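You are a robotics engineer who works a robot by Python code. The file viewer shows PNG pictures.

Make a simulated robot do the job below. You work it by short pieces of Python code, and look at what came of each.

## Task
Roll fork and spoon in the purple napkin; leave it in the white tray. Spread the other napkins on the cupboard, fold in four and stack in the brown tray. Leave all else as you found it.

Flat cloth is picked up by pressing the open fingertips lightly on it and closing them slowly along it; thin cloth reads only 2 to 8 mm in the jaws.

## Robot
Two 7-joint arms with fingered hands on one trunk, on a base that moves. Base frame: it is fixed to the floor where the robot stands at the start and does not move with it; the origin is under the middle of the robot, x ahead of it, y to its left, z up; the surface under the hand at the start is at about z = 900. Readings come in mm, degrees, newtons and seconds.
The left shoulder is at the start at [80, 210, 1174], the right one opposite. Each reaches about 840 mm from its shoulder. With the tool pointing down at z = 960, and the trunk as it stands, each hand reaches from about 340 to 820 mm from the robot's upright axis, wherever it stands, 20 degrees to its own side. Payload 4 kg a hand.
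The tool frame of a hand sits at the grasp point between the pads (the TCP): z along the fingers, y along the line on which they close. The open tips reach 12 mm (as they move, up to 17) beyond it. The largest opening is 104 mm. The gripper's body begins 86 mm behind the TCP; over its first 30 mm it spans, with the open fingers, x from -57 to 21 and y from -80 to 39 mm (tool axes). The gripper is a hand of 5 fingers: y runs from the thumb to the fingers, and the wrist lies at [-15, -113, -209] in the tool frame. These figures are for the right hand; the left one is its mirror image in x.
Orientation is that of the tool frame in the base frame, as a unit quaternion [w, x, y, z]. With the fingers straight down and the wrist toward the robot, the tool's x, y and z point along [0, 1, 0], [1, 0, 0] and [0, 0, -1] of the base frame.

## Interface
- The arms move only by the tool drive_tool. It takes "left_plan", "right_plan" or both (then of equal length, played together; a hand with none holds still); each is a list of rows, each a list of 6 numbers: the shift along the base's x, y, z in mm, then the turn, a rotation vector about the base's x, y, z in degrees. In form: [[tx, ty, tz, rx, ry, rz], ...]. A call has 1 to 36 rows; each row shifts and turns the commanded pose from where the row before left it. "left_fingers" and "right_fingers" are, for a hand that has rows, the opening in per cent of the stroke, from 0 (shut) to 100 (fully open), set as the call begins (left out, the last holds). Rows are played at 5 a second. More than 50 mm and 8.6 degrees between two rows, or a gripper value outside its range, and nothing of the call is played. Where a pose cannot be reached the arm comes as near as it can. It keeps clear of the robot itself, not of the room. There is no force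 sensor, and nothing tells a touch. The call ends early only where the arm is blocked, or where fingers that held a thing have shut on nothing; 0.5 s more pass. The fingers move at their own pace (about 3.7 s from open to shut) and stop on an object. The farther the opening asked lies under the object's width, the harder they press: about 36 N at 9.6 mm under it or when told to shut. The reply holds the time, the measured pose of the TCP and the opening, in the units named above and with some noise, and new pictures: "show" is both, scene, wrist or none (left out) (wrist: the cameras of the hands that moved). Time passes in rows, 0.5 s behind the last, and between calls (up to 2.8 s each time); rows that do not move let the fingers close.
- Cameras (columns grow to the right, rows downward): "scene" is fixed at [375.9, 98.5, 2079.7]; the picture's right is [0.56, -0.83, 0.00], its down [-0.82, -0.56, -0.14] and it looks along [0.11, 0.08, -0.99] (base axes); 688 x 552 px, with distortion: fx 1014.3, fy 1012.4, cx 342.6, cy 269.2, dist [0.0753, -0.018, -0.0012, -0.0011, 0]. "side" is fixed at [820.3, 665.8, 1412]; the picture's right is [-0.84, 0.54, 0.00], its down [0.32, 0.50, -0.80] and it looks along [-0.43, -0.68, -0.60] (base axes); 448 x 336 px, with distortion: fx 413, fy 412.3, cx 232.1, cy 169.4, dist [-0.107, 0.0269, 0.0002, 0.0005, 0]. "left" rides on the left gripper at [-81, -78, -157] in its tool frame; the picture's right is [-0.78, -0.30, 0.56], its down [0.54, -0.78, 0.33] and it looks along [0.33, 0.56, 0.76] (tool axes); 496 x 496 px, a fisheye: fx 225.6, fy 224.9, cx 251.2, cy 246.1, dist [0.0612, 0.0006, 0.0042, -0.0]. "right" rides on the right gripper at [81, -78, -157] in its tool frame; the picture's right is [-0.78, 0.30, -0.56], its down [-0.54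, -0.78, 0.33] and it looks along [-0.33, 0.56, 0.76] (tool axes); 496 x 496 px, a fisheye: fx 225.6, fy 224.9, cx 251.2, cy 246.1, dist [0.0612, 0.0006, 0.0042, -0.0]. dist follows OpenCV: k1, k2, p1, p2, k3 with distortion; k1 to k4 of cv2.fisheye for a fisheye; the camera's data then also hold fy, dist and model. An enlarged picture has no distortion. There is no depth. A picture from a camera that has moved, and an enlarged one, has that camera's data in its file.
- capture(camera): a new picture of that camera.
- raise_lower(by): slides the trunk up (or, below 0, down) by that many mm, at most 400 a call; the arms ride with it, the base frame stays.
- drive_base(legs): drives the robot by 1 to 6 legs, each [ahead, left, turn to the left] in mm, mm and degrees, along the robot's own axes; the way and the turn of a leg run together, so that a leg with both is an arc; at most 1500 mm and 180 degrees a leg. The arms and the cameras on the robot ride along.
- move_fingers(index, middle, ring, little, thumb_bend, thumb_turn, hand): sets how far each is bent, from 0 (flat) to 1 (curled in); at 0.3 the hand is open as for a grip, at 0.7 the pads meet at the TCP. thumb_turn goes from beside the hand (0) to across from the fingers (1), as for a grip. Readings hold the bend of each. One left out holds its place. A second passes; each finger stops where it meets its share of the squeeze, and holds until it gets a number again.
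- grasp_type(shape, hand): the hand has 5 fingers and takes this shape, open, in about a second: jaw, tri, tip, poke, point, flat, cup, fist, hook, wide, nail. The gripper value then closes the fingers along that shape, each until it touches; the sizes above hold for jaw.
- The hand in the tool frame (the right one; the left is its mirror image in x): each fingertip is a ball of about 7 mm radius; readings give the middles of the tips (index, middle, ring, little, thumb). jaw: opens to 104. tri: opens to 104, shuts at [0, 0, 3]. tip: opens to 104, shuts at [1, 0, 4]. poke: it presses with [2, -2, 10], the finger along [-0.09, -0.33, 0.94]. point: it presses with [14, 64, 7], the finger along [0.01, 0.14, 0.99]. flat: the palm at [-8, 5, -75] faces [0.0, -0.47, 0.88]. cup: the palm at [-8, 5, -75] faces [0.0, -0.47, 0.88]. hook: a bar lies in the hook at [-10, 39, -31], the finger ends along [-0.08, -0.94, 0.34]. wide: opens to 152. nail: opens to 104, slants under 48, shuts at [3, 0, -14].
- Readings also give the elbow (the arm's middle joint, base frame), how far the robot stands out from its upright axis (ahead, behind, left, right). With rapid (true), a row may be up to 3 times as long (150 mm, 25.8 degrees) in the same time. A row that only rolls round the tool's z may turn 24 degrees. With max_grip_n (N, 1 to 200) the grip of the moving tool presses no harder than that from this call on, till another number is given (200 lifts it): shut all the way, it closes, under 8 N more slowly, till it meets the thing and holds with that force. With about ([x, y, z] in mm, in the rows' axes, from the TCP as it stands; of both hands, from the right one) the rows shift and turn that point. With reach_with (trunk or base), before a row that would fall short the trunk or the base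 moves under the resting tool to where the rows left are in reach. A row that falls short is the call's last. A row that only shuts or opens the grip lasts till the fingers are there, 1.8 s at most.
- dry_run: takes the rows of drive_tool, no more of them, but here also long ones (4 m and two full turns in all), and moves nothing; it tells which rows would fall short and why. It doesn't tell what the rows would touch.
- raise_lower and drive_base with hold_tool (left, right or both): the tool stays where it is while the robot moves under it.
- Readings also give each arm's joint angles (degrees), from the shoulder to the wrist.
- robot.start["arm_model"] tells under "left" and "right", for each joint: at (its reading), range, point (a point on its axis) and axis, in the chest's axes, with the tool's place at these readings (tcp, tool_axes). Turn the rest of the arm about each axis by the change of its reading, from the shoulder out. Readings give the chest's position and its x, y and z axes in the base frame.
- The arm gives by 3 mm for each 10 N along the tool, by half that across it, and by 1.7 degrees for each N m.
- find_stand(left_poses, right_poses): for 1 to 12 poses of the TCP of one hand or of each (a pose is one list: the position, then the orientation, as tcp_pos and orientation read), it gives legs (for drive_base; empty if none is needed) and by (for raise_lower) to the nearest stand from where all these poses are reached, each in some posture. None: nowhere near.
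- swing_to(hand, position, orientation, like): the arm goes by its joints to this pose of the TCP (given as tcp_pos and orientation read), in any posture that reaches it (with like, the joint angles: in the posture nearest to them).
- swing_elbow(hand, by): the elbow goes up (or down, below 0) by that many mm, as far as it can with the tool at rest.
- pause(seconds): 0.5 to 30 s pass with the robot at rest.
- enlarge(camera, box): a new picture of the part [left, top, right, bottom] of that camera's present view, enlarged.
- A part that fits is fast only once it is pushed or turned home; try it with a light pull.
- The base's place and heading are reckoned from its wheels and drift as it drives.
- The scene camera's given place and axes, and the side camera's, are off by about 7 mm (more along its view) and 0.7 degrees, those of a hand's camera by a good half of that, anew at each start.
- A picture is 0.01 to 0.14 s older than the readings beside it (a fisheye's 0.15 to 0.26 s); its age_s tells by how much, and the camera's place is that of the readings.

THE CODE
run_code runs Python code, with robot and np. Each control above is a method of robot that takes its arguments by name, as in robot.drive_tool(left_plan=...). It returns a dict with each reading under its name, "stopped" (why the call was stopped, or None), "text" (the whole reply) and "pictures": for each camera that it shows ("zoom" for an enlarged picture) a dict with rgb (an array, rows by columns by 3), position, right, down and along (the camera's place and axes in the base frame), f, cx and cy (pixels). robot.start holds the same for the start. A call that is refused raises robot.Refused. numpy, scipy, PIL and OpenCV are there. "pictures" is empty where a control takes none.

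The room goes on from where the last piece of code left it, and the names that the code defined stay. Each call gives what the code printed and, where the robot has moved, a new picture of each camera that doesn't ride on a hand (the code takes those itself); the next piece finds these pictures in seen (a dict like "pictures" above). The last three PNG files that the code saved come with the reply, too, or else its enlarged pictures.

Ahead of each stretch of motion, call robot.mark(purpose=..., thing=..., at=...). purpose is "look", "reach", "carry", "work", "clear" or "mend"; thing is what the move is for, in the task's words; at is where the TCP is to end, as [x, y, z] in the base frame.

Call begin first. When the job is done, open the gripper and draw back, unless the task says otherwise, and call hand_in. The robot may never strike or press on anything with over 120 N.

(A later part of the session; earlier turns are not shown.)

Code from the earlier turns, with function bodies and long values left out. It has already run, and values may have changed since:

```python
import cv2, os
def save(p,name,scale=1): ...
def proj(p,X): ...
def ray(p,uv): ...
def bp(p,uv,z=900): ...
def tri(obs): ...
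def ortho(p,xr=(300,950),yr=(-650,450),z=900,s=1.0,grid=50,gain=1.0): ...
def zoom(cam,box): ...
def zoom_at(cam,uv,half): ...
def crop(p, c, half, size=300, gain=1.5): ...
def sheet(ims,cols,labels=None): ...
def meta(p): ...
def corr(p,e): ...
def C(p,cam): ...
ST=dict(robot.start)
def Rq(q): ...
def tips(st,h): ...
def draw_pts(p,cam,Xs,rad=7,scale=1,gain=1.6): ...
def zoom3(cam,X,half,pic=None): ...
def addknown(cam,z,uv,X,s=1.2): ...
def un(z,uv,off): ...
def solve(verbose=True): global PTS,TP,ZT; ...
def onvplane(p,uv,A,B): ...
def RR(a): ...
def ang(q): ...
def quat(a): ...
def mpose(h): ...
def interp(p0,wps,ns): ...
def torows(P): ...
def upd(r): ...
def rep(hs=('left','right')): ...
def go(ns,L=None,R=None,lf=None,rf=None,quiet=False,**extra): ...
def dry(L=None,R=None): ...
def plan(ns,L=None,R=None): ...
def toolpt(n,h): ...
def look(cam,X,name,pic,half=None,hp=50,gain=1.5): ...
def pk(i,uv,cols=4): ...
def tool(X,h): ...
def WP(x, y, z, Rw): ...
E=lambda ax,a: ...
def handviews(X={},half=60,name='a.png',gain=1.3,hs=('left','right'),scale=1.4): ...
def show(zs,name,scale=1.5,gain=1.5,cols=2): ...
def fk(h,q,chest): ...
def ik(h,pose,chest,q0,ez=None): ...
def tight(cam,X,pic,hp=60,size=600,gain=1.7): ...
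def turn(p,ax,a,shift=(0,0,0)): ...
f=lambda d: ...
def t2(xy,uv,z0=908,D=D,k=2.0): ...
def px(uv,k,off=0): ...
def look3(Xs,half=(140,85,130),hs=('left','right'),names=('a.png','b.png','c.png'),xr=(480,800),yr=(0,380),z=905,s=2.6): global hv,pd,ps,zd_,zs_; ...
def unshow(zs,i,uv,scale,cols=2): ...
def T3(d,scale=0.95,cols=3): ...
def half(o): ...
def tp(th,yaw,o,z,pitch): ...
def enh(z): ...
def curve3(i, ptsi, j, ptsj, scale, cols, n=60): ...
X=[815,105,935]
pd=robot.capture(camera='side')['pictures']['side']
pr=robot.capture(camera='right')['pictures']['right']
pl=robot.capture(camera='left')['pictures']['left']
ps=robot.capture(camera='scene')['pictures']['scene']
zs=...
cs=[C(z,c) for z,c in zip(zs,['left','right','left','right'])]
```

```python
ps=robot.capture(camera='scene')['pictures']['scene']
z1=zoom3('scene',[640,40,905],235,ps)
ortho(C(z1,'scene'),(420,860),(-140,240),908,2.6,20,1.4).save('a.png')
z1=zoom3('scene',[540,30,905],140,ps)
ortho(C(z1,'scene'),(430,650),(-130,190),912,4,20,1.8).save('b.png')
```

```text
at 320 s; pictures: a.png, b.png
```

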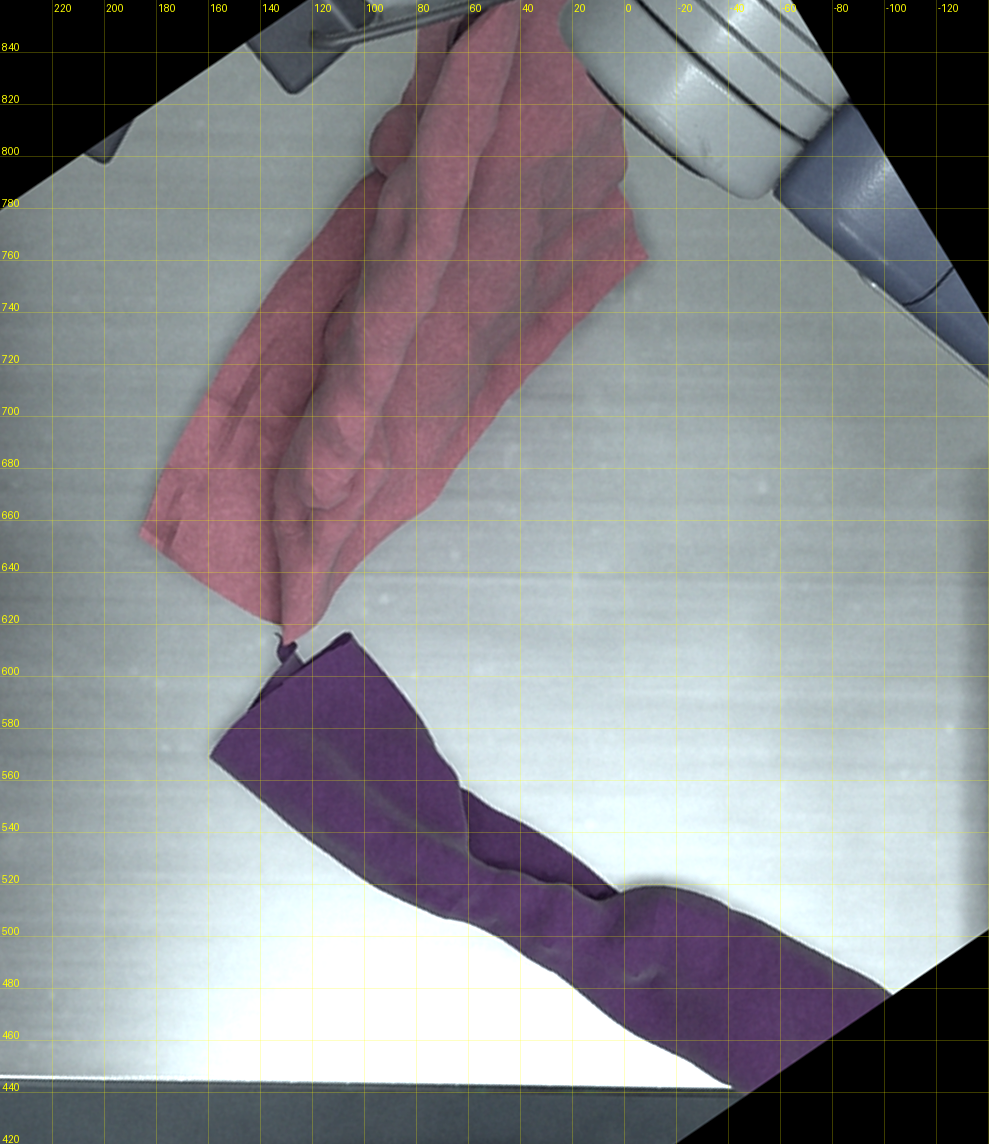

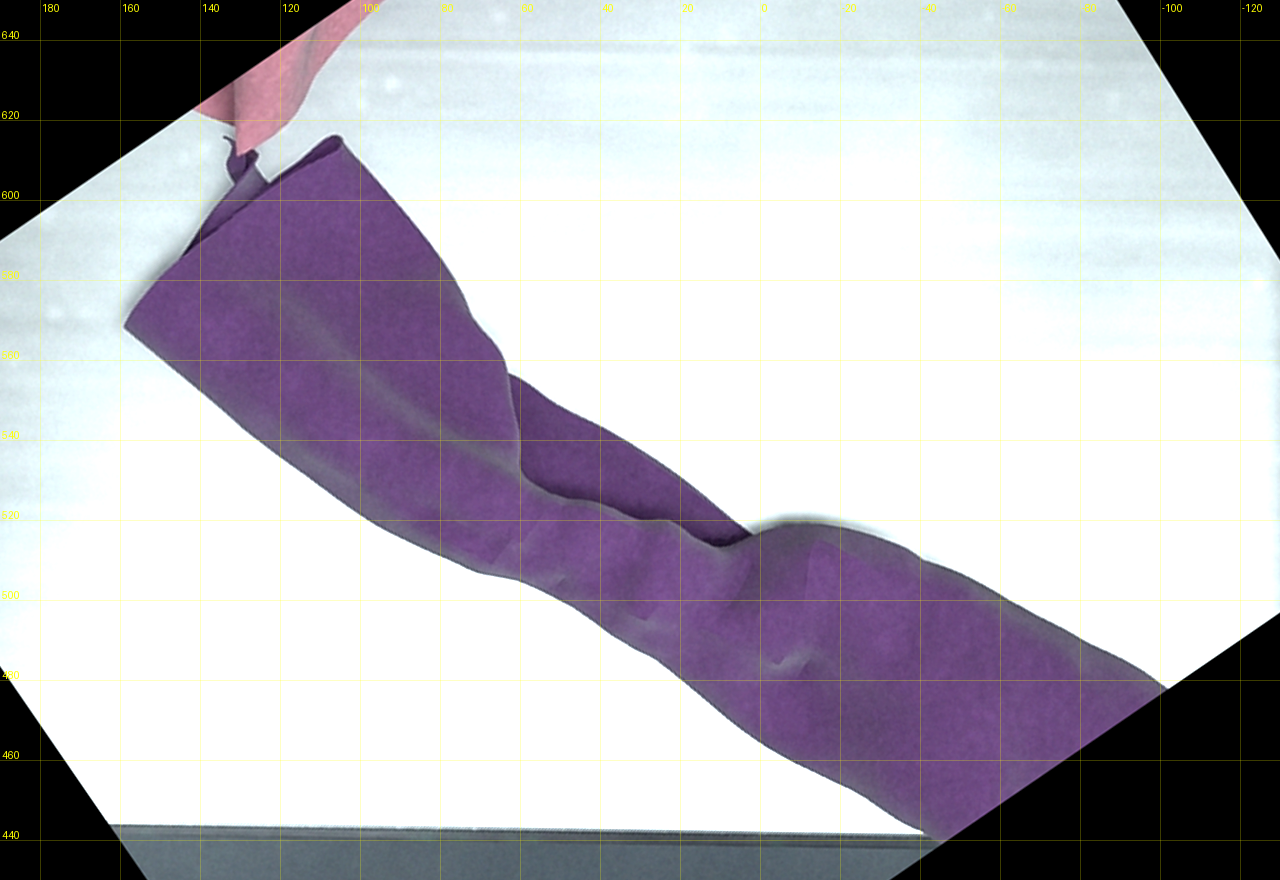

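```python
pd=robot.capture(camera='side')['pictures']['side']; pr=robot.capture(camera='right')['pictures']['right']; pl=robot.capture(camera='left')['pictures']['left']
XL=np.array([612,131,906.])
ims=[]
for cam,p,hf,hp in (('scene',ps,40,150),('side',pd,22,95),('right',pr,18,90),('left',pl,18,120)):
    try:
        z=zoom3(cam,XL,hf,p); ims.append(crop(z,proj(C(z,cam),XL),hp,700,1.4))
    except Exception as e: print(cam,e)
sheet(ims,2).save('a.png')
```

```text
at 320 s; pictures: a.png
```

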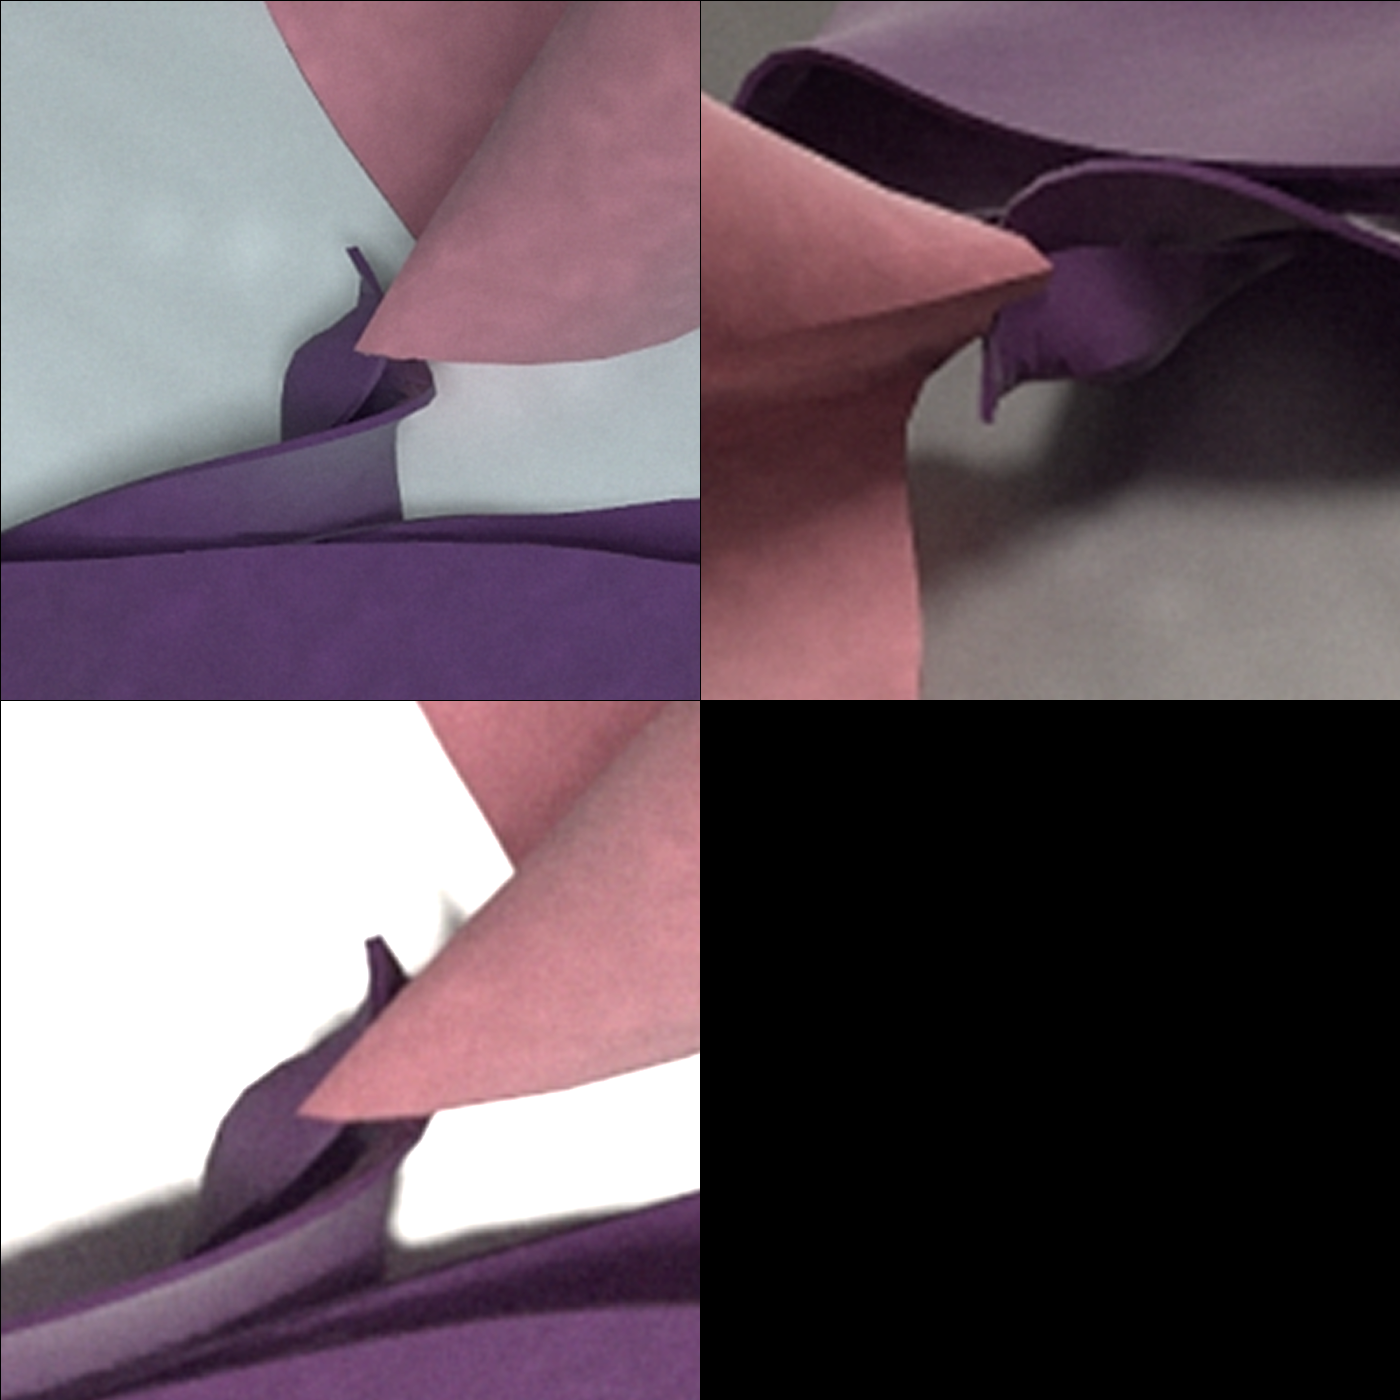

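```python
Lw=[[730,272,978,-10,0,0],[580,205,968,-22,0,0],[540,92,950,-28,0,0],[541,87,916.5,-28,0,0]]
r=dry(L=Lw+[[492,100,917,-5,0,0],[492,100,960,-5,0,0]])
robot.mark(purpose='mend',thing='purple napkin roll',at=[541,87,916])
go([3,4,4,3],L=Lw,lf=80,max_grip_n=6)
print(tips(ST,'left')[[0,1,4]])
hv=handviews(X={'left':[545,87,908]},half=95,name='b.png',hs=('left',),gain=1.3,scale=1.6)
```

```text
every row is in reach
left fingertips at the last pose, as now bent (base frame): [[522.0, 89.0, 955.0], [524.0, 106.0, 955.0], [488.0, 125.0, 1014.0], [488.0, 136.0, 1021.0], [462.0, 103.0, 956.0]]
left pose [541.5  87.  915.4 -27.7   0.    0.2] err [ 0.5  0.  -1.1  0.3  0.   0.2] w 81.0 bend [0.38, 0.38, 0.95, 0.96, 0.39, 0.98] 
   J [69.6, 34.4, -105.5, 124.4, 19.9, -76.1, 24.1] elbow [286.0, 379.0, 1008.0]
t 323.0 stopped None chest [166.2, 0.1, 1252.4]
[[578.9  57.1 911. ]
 [587.8  72.5 911.7]
 [498.2 110.  912.7]]
at 323 s; pictures: scene, side, b.png
```

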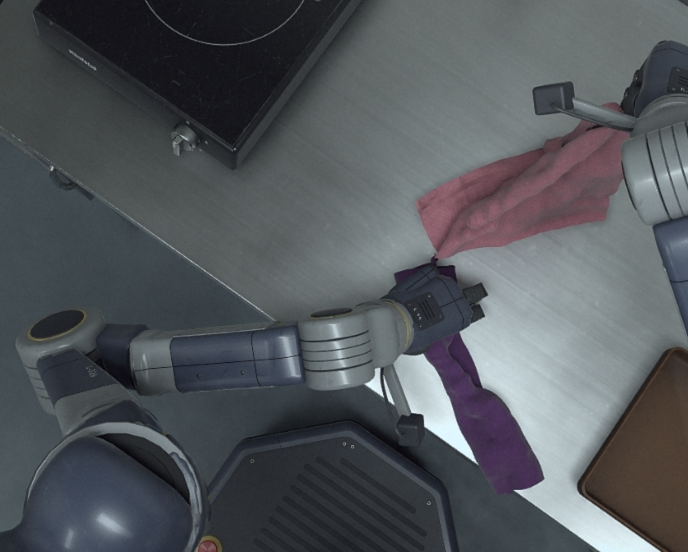

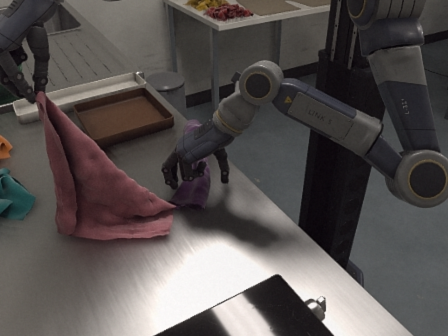

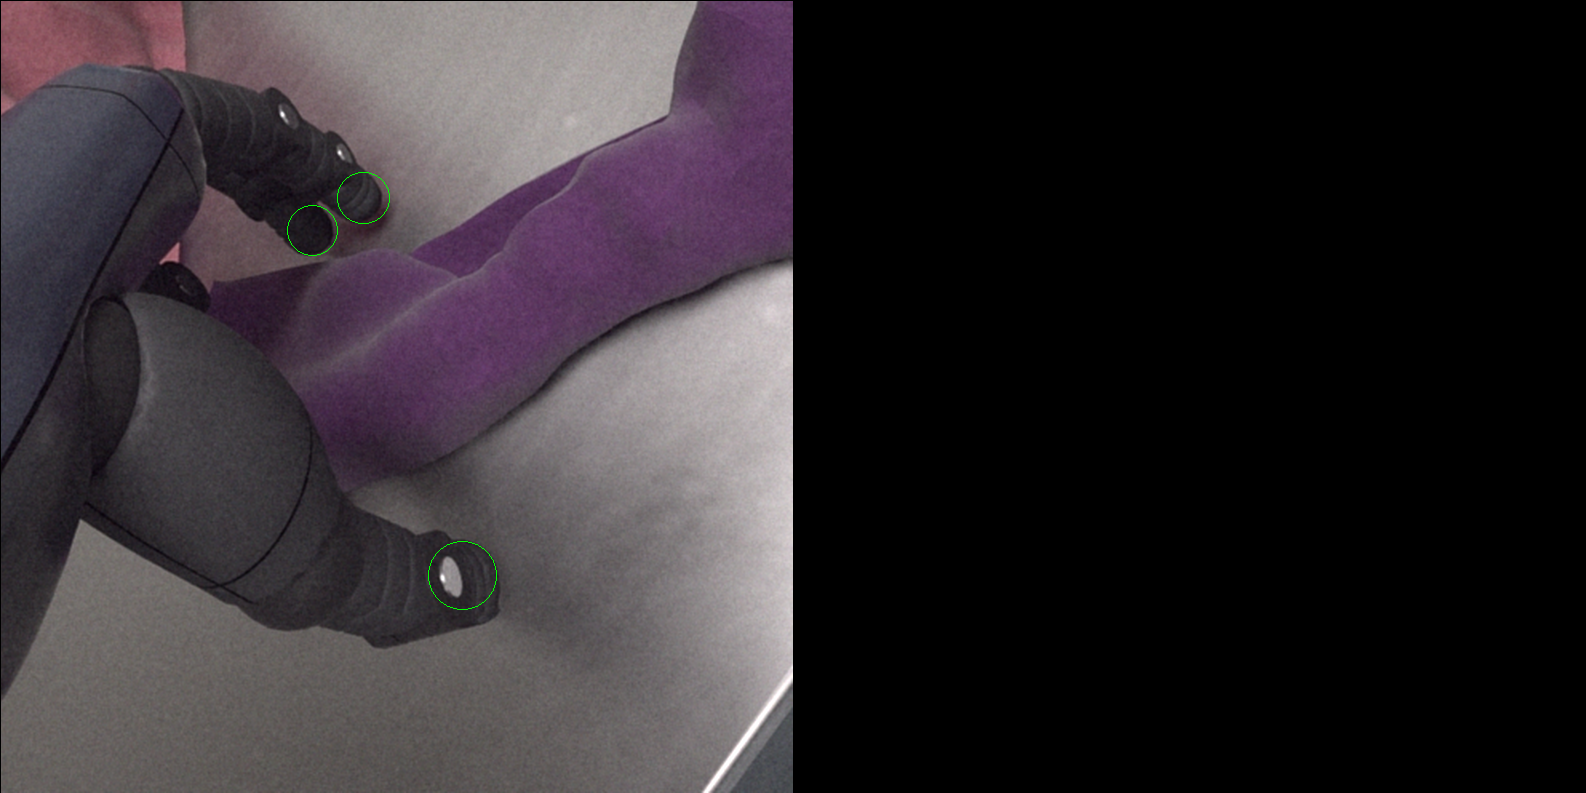

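```python
pd=robot.capture(camera='side')['pictures']['side']
zA=zoom3('side',[808,80,935],32,pd)
go([11],L=[[533,91,914.5,-28,0,0]],lf=14,max_grip_n=6)
robot.mark(purpose='carry',thing='purple napkin roll',at=[490,102,915])
go([8],L=[[490,102,915,-4,0,0]],R=[[700,55,1158,8,0,0]])
ps=robot.capture(camera='scene')['pictures']['scene']; pd=robot.capture(camera='side')['pictures']['side']
z1=zoom3('scene',[620,50,905],235,ps)
ortho(C(z1,'scene'),(420,860),(-140,240),908,2.3,20,1.4).save('a.png')
zB=zoom3('side',[650,110,950],100,pd)
show([enh(zA),zB],'b.png',1.9,1.4)
hv=handviews(X={'left':[510,110,908],'right':[620,100,940]},half=130,name='c.png',gain=1.2,scale=1.4)
```

```text
left pose [533.9  90.5 914.6 -27.7  -0.2   0.1] err [ 0.9 -0.5  0.1  0.3 -0.2  0.1] w 11.8 bend [0.67, 0.68, 0.96, 0.97, 0.64, 1.0] 
   J [72.8, 35.1, -108.8, 125.7, 19.5, -75.2, 24.5] elbow [278.0, 385.0, 1011.0]
t 326.5 stopped None chest [165.9, 0.0, 1252.4]
left pose [490.4 101.6 915.   -4.1  -0.2   0.1] err [ 0.4 -0.4  0.  -0.1 -0.2  0.1] w 11.8 bend [0.68, 0.68, 0.96, 0.97, 0.64, 1.0] 
   J [80.6, 29.6, -129.2, 133.0, -6.7, -89.5, 52.1] elbow [254.0, 369.0, 998.0]
right pose [ 701.1   55.  1156.3    7.9   -0.     0.2] err [ 1.1  0.  -1.7 -0.1 -0.   0.2] w 0.0 bend [0.69, 0.7, 1.0, 1.0, 0.7, 1.0] 
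   J [2.9, 89.1, -64.7, 80.3, 50.2, -97.4, 58.2] elbow [541.0, -244.0, 1239.0]
t 328.5 stopped None chest [165.6, -0.0, 1252.6]
at 329 s; pictures: scene, side, a.png, b.png, c.png
```

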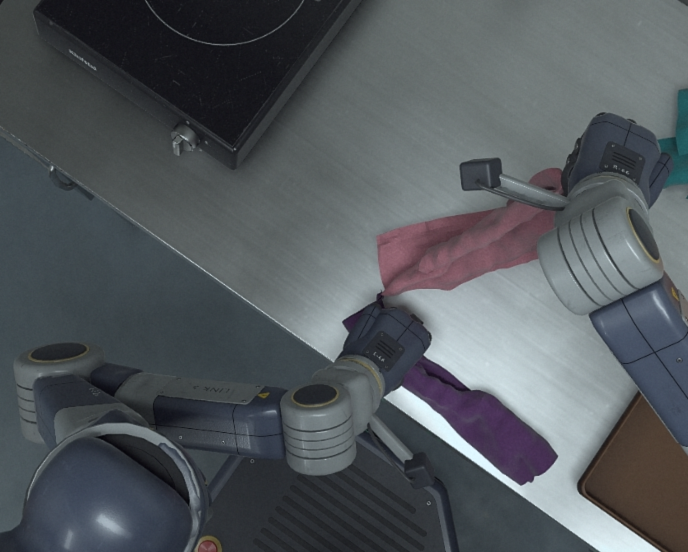

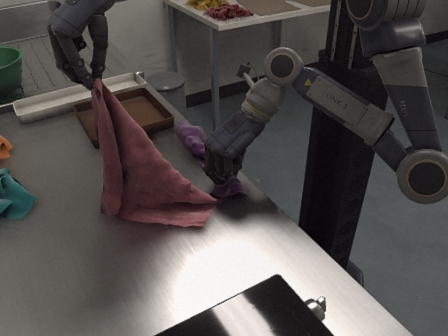

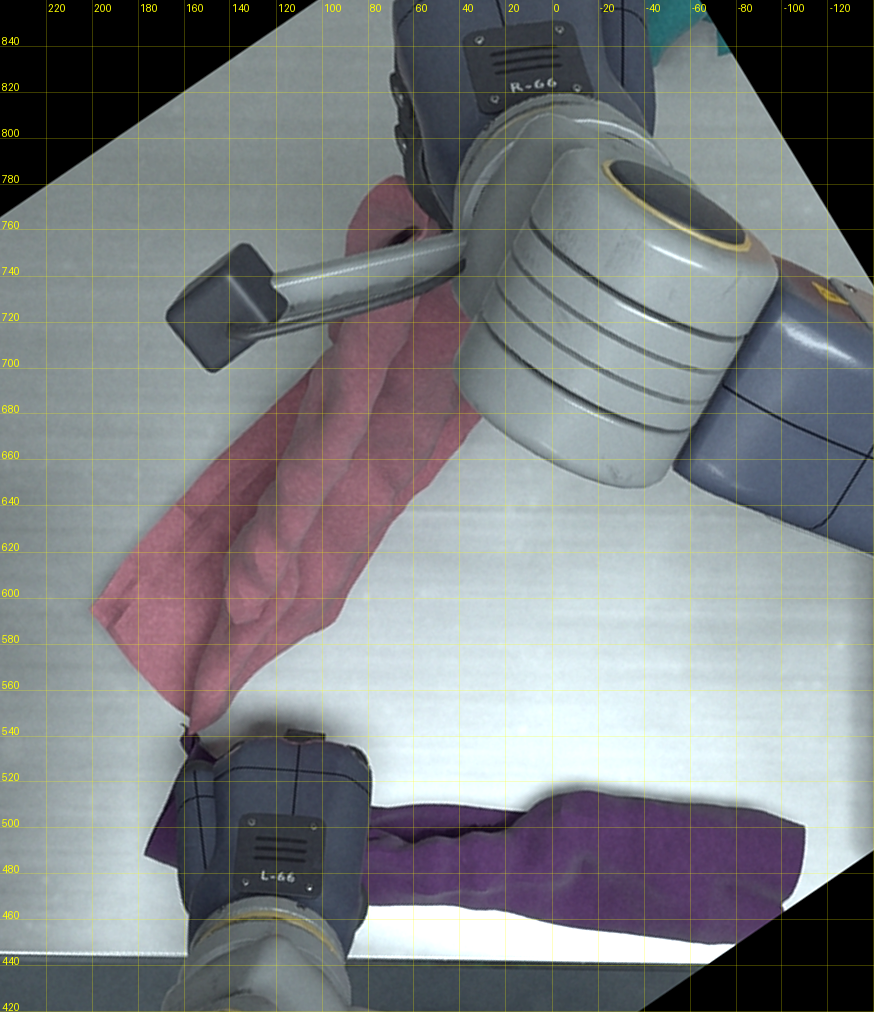

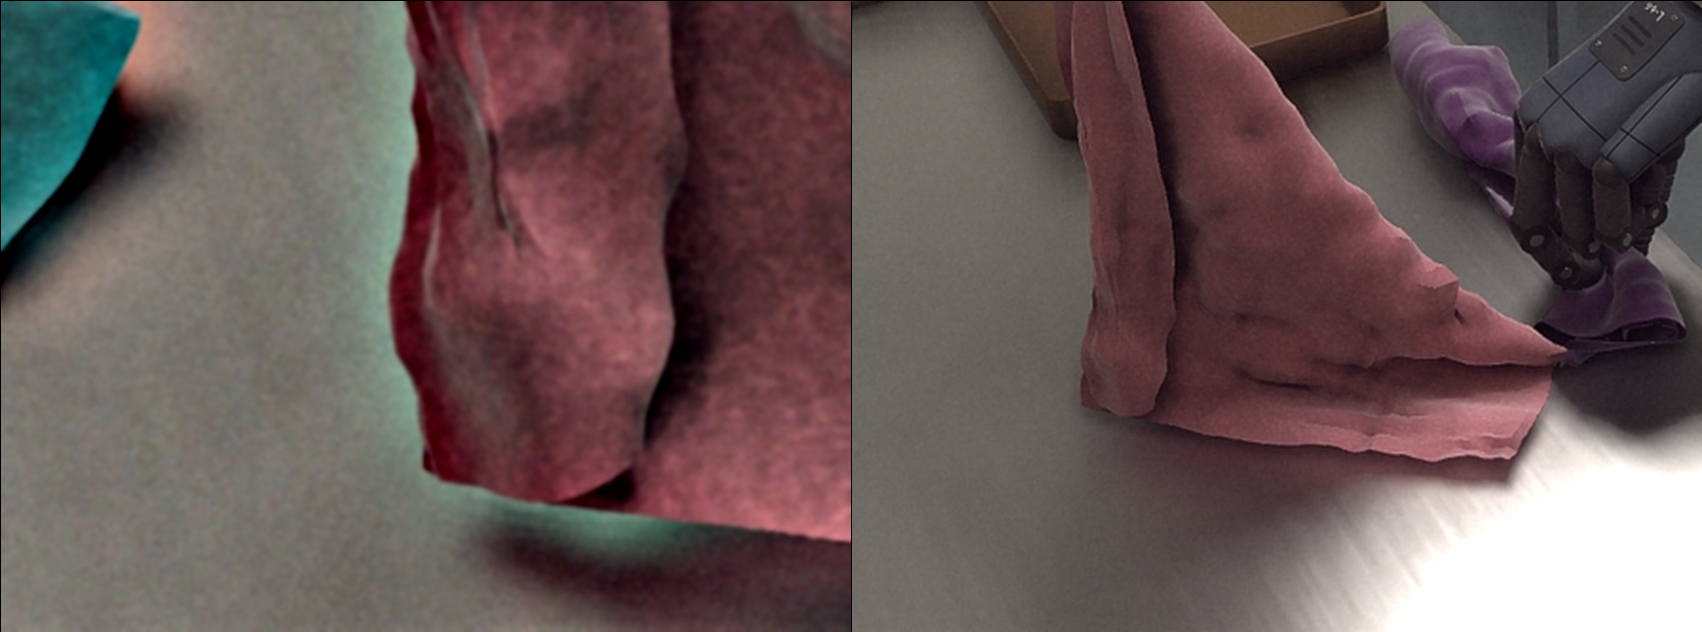

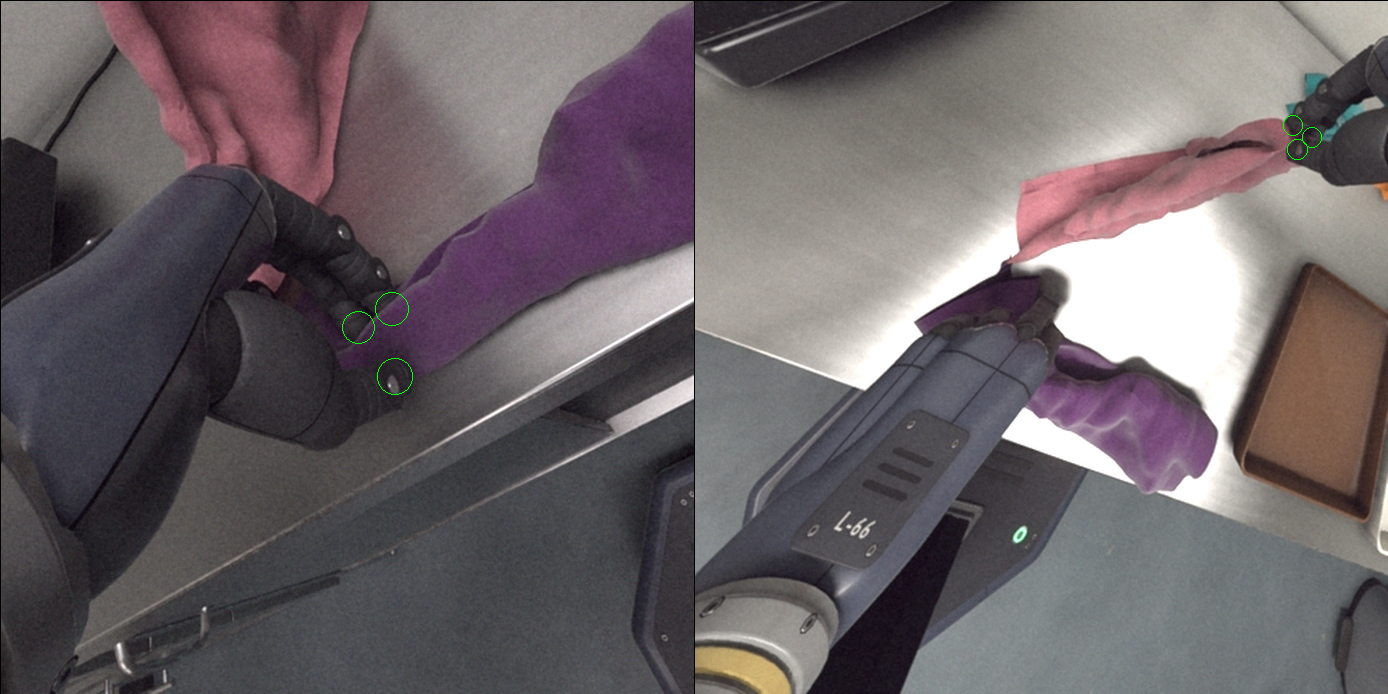

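```python
robot.mark(purpose='clear',thing='purple napkin roll',at=[560,270,990])
go([5,3,4],L=[[490,102,916,-4,0,0],[494,112,965,-6,0,0],[560,270,990,-35,0,0]],R=[[670,20,1158,10,0,0],[640,-15,1155,12,0,0],[618,-38,1150,14,0,0]],lf=45,quiet=True)
robot.mark(purpose='work',thing='spread pink napkin',at=[850,36,925])
Rw=[[630,-35,1135,14,0,0],[745,5,1105,16,0,0],[820,28,1020,16,0,0],[850,36,928,16,0,0]]
go([2,5,4,4],R=Rw)
look3([690,100,905],half=(205,135,150),xr=(480,900),yr=(-110,310))
```

```text
right pose [850.7  35.9 926.1  15.6  -0.    0.2] err [ 0.7 -0.1 -1.9 -0.4 -0.   0.2] w 0.0 bend [0.69, 0.7, 1.0, 1.0, 0.7, 1.0] 
   J [-2.6, 71.0, -72.7, 39.6, 46.6, -52.6, 31.3] elbow [525.0, -218.0, 1150.0]
t 335.7 stopped None chest [166.1, 0.7, 1253.0]
at 336 s; pictures: scene, side, a.png, b.png, c.png
```

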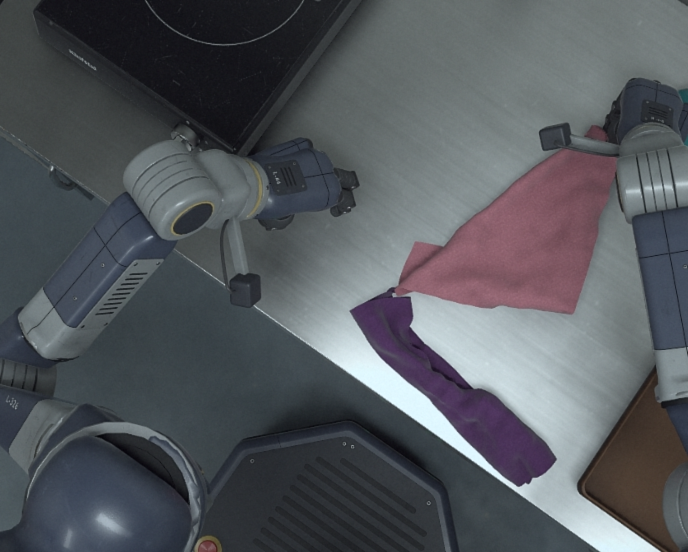

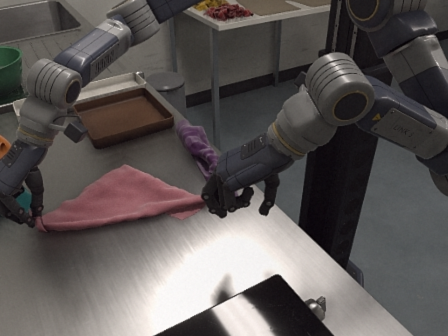

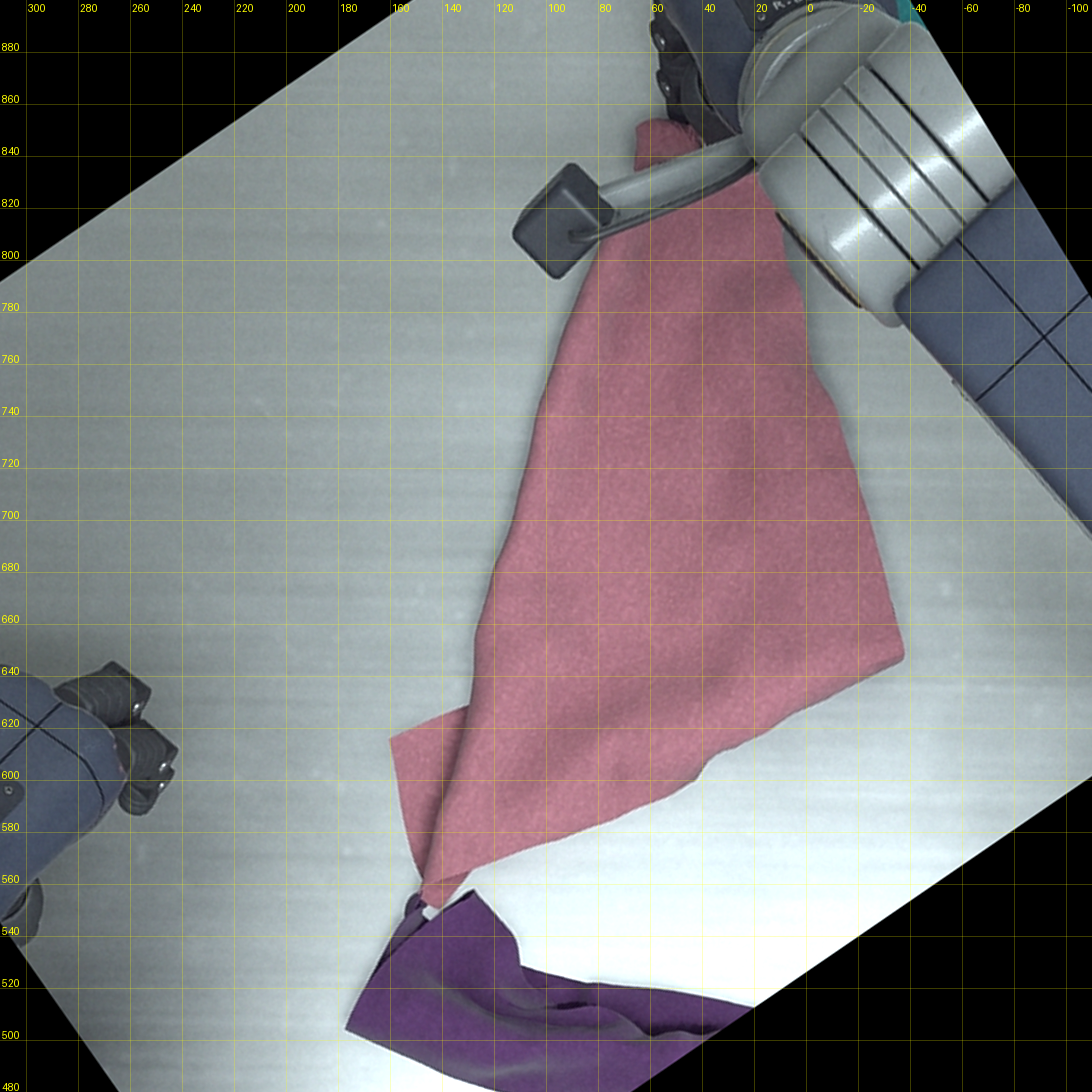

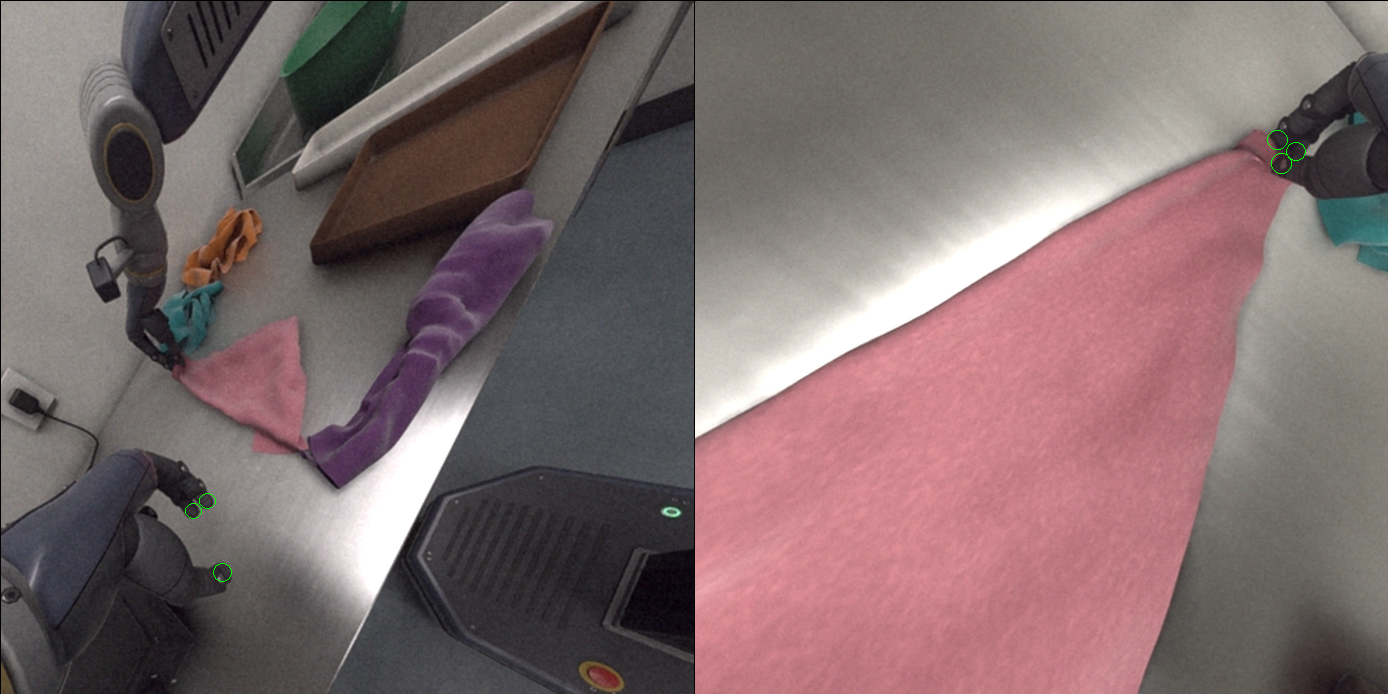

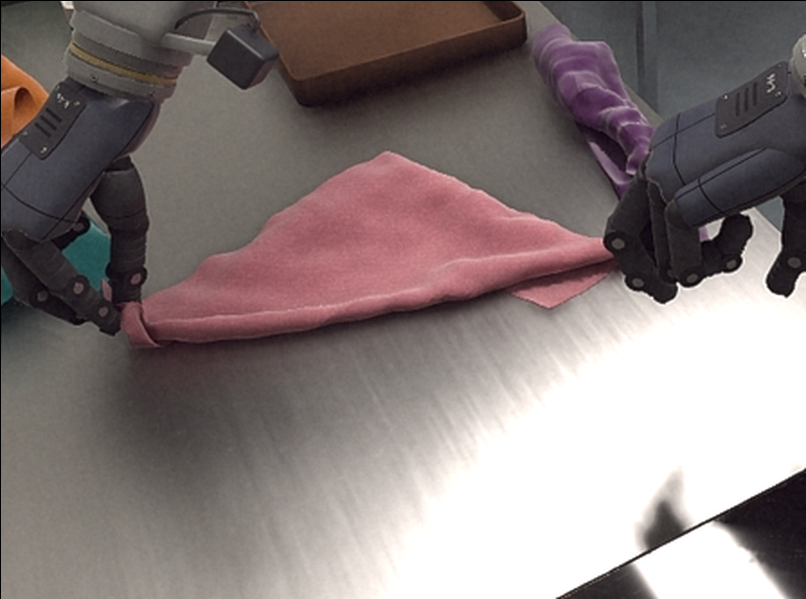

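```python
Rw=[[815,95,1040,18,0,0],[742,195,1152,22,0,0],[742,195,1150,22,0,0],[760,115,1115,18,0,0],[772,35,1070,14,0,0]]
r=dry(R=Rw)
robot.mark(purpose='mend',thing='pink napkin',at=[772,35,1070])
go([4,5,2,4,4],R=Rw)
look3([700,130,930],half=(205,135,110),xr=(480,900),yr=(-110,310))
```

```text
every row is in reach
right fingertips at the last pose, as now bent (base frame): [[775.0, 46.0, 1064.0], [779.0, 29.0, 1064.0], [775.0, 10.0, 1134.0], [777.0, -2.0, 1139.0], [764.0, 33.0, 1065.0]]
right pose [ 772.9   34.9 1067.9   14.     0.1    0.2] err [ 0.9 -0.1 -2.1 -0.   0.1  0.2] w 0.0 bend [0.69, 0.7, 1.0, 1.0, 0.7, 1.0] 
   J [7.2, 81.2, -71.4, 70.1, 49.1, -77.5, 45.0] elbow [533.0, -268.0, 1201.0]
t 339.9 stopped None chest [166.0, 0.4, 1253.1]
at 340 s; pictures: scene, side, a.png, b.png, c.png
```

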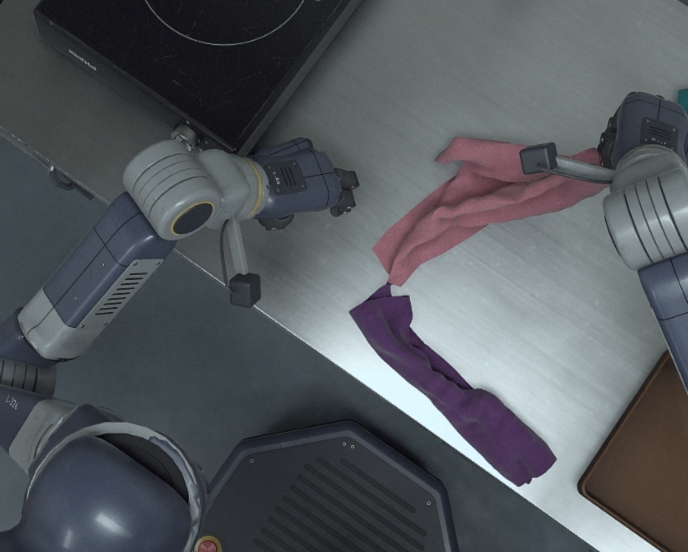

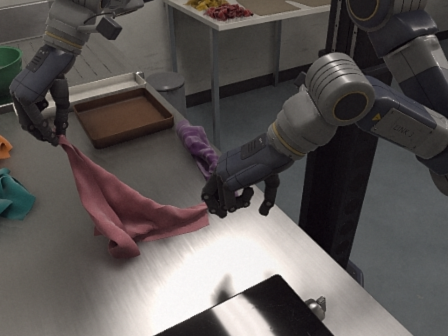

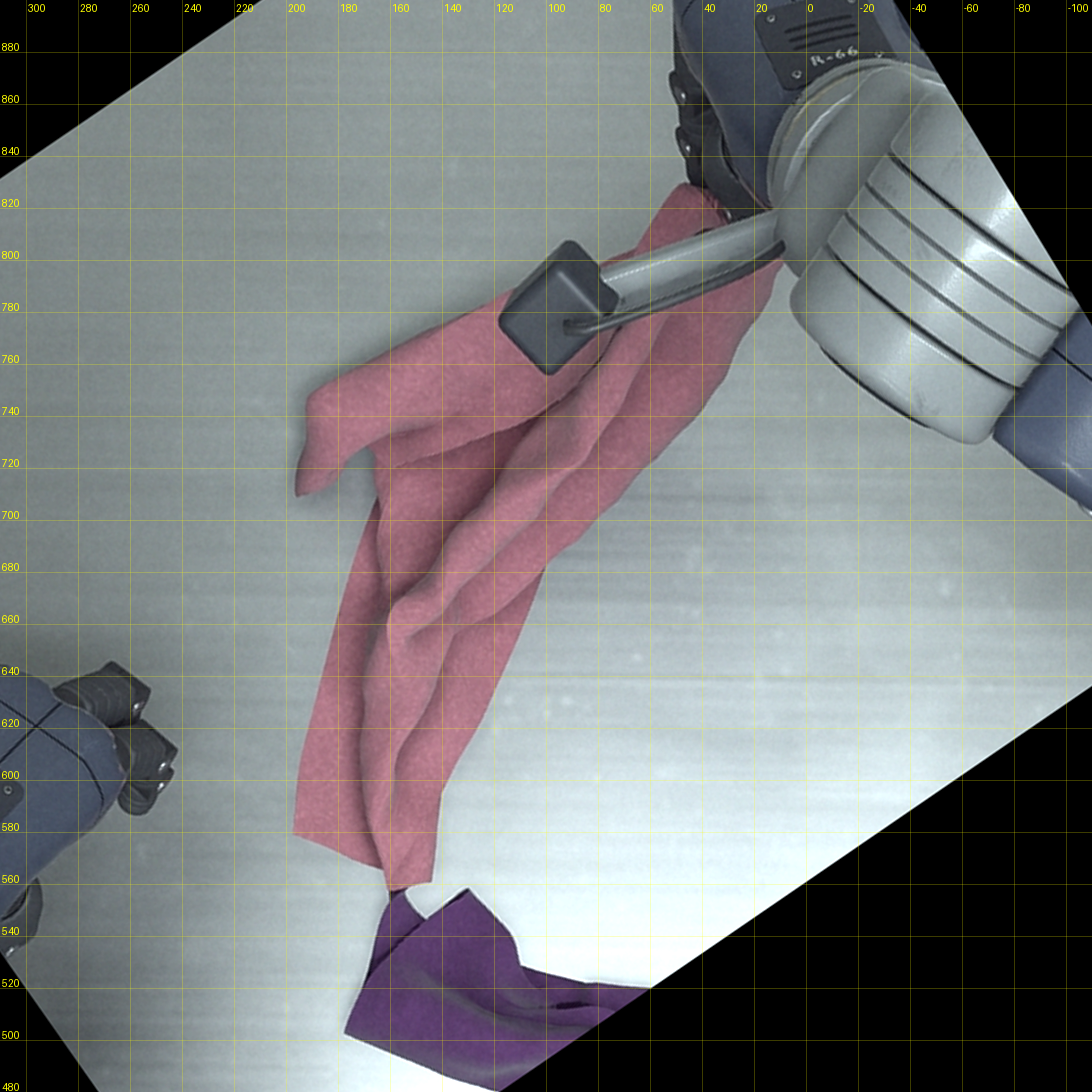

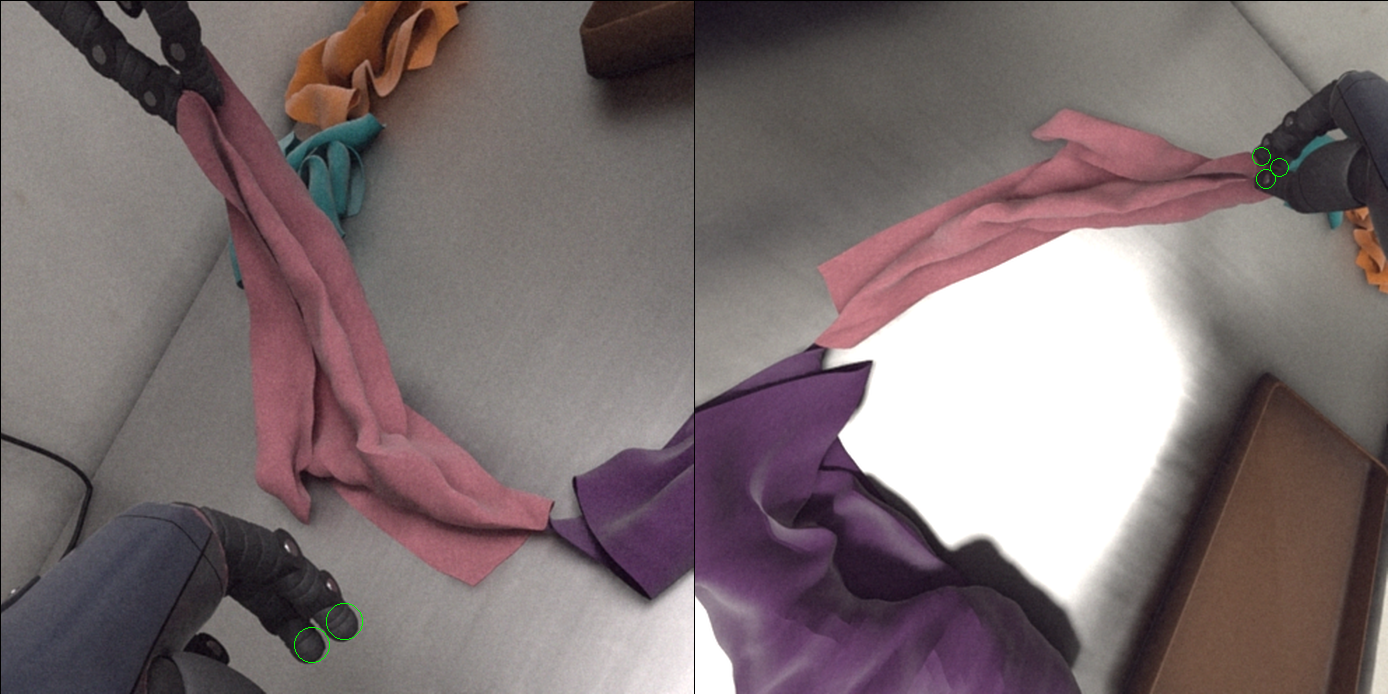

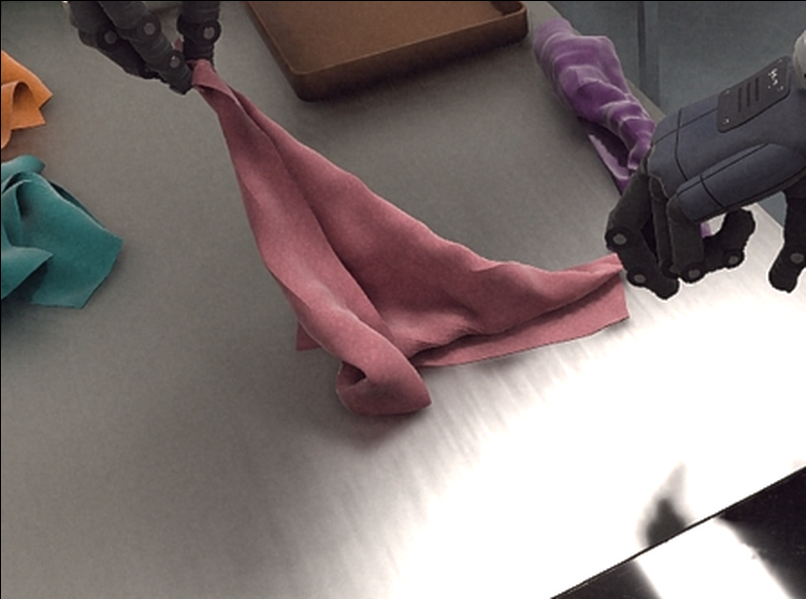

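```python
pd=robot.capture(camera='side')['pictures']['side']; pr=robot.capture(camera='right')['pictures']['right']; pl=robot.capture(camera='left')['pictures']['left']; ps=robot.capture(camera='scene')['pictures']['scene']
X=[728,170,915]
zs=[zoom3('left',X,26,pl),zoom3('right',X,28,pr),zoom3('scene',X,42,ps),zoom3('side',X,28,pd)]
cs=[C(z,c) for z,c in zip(zs,['left','right','scene','side'])]
def enh(z,k=2.2):
    a=z['rgb'].astype(float); g=cv2.GaussianBlur(a,(0,0),1.0); m=cv2.GaussianBlur(a,(0,0),25); z=dict(z); z['rgb']=np.clip(m*1.1+(g-m)*k,0,255).astype(np.uint8); return z
show([enh(z) for z in zs],'a.png',1.35,1.25,cols=2)
```

```text
at 340 s; pictures: a.png
```

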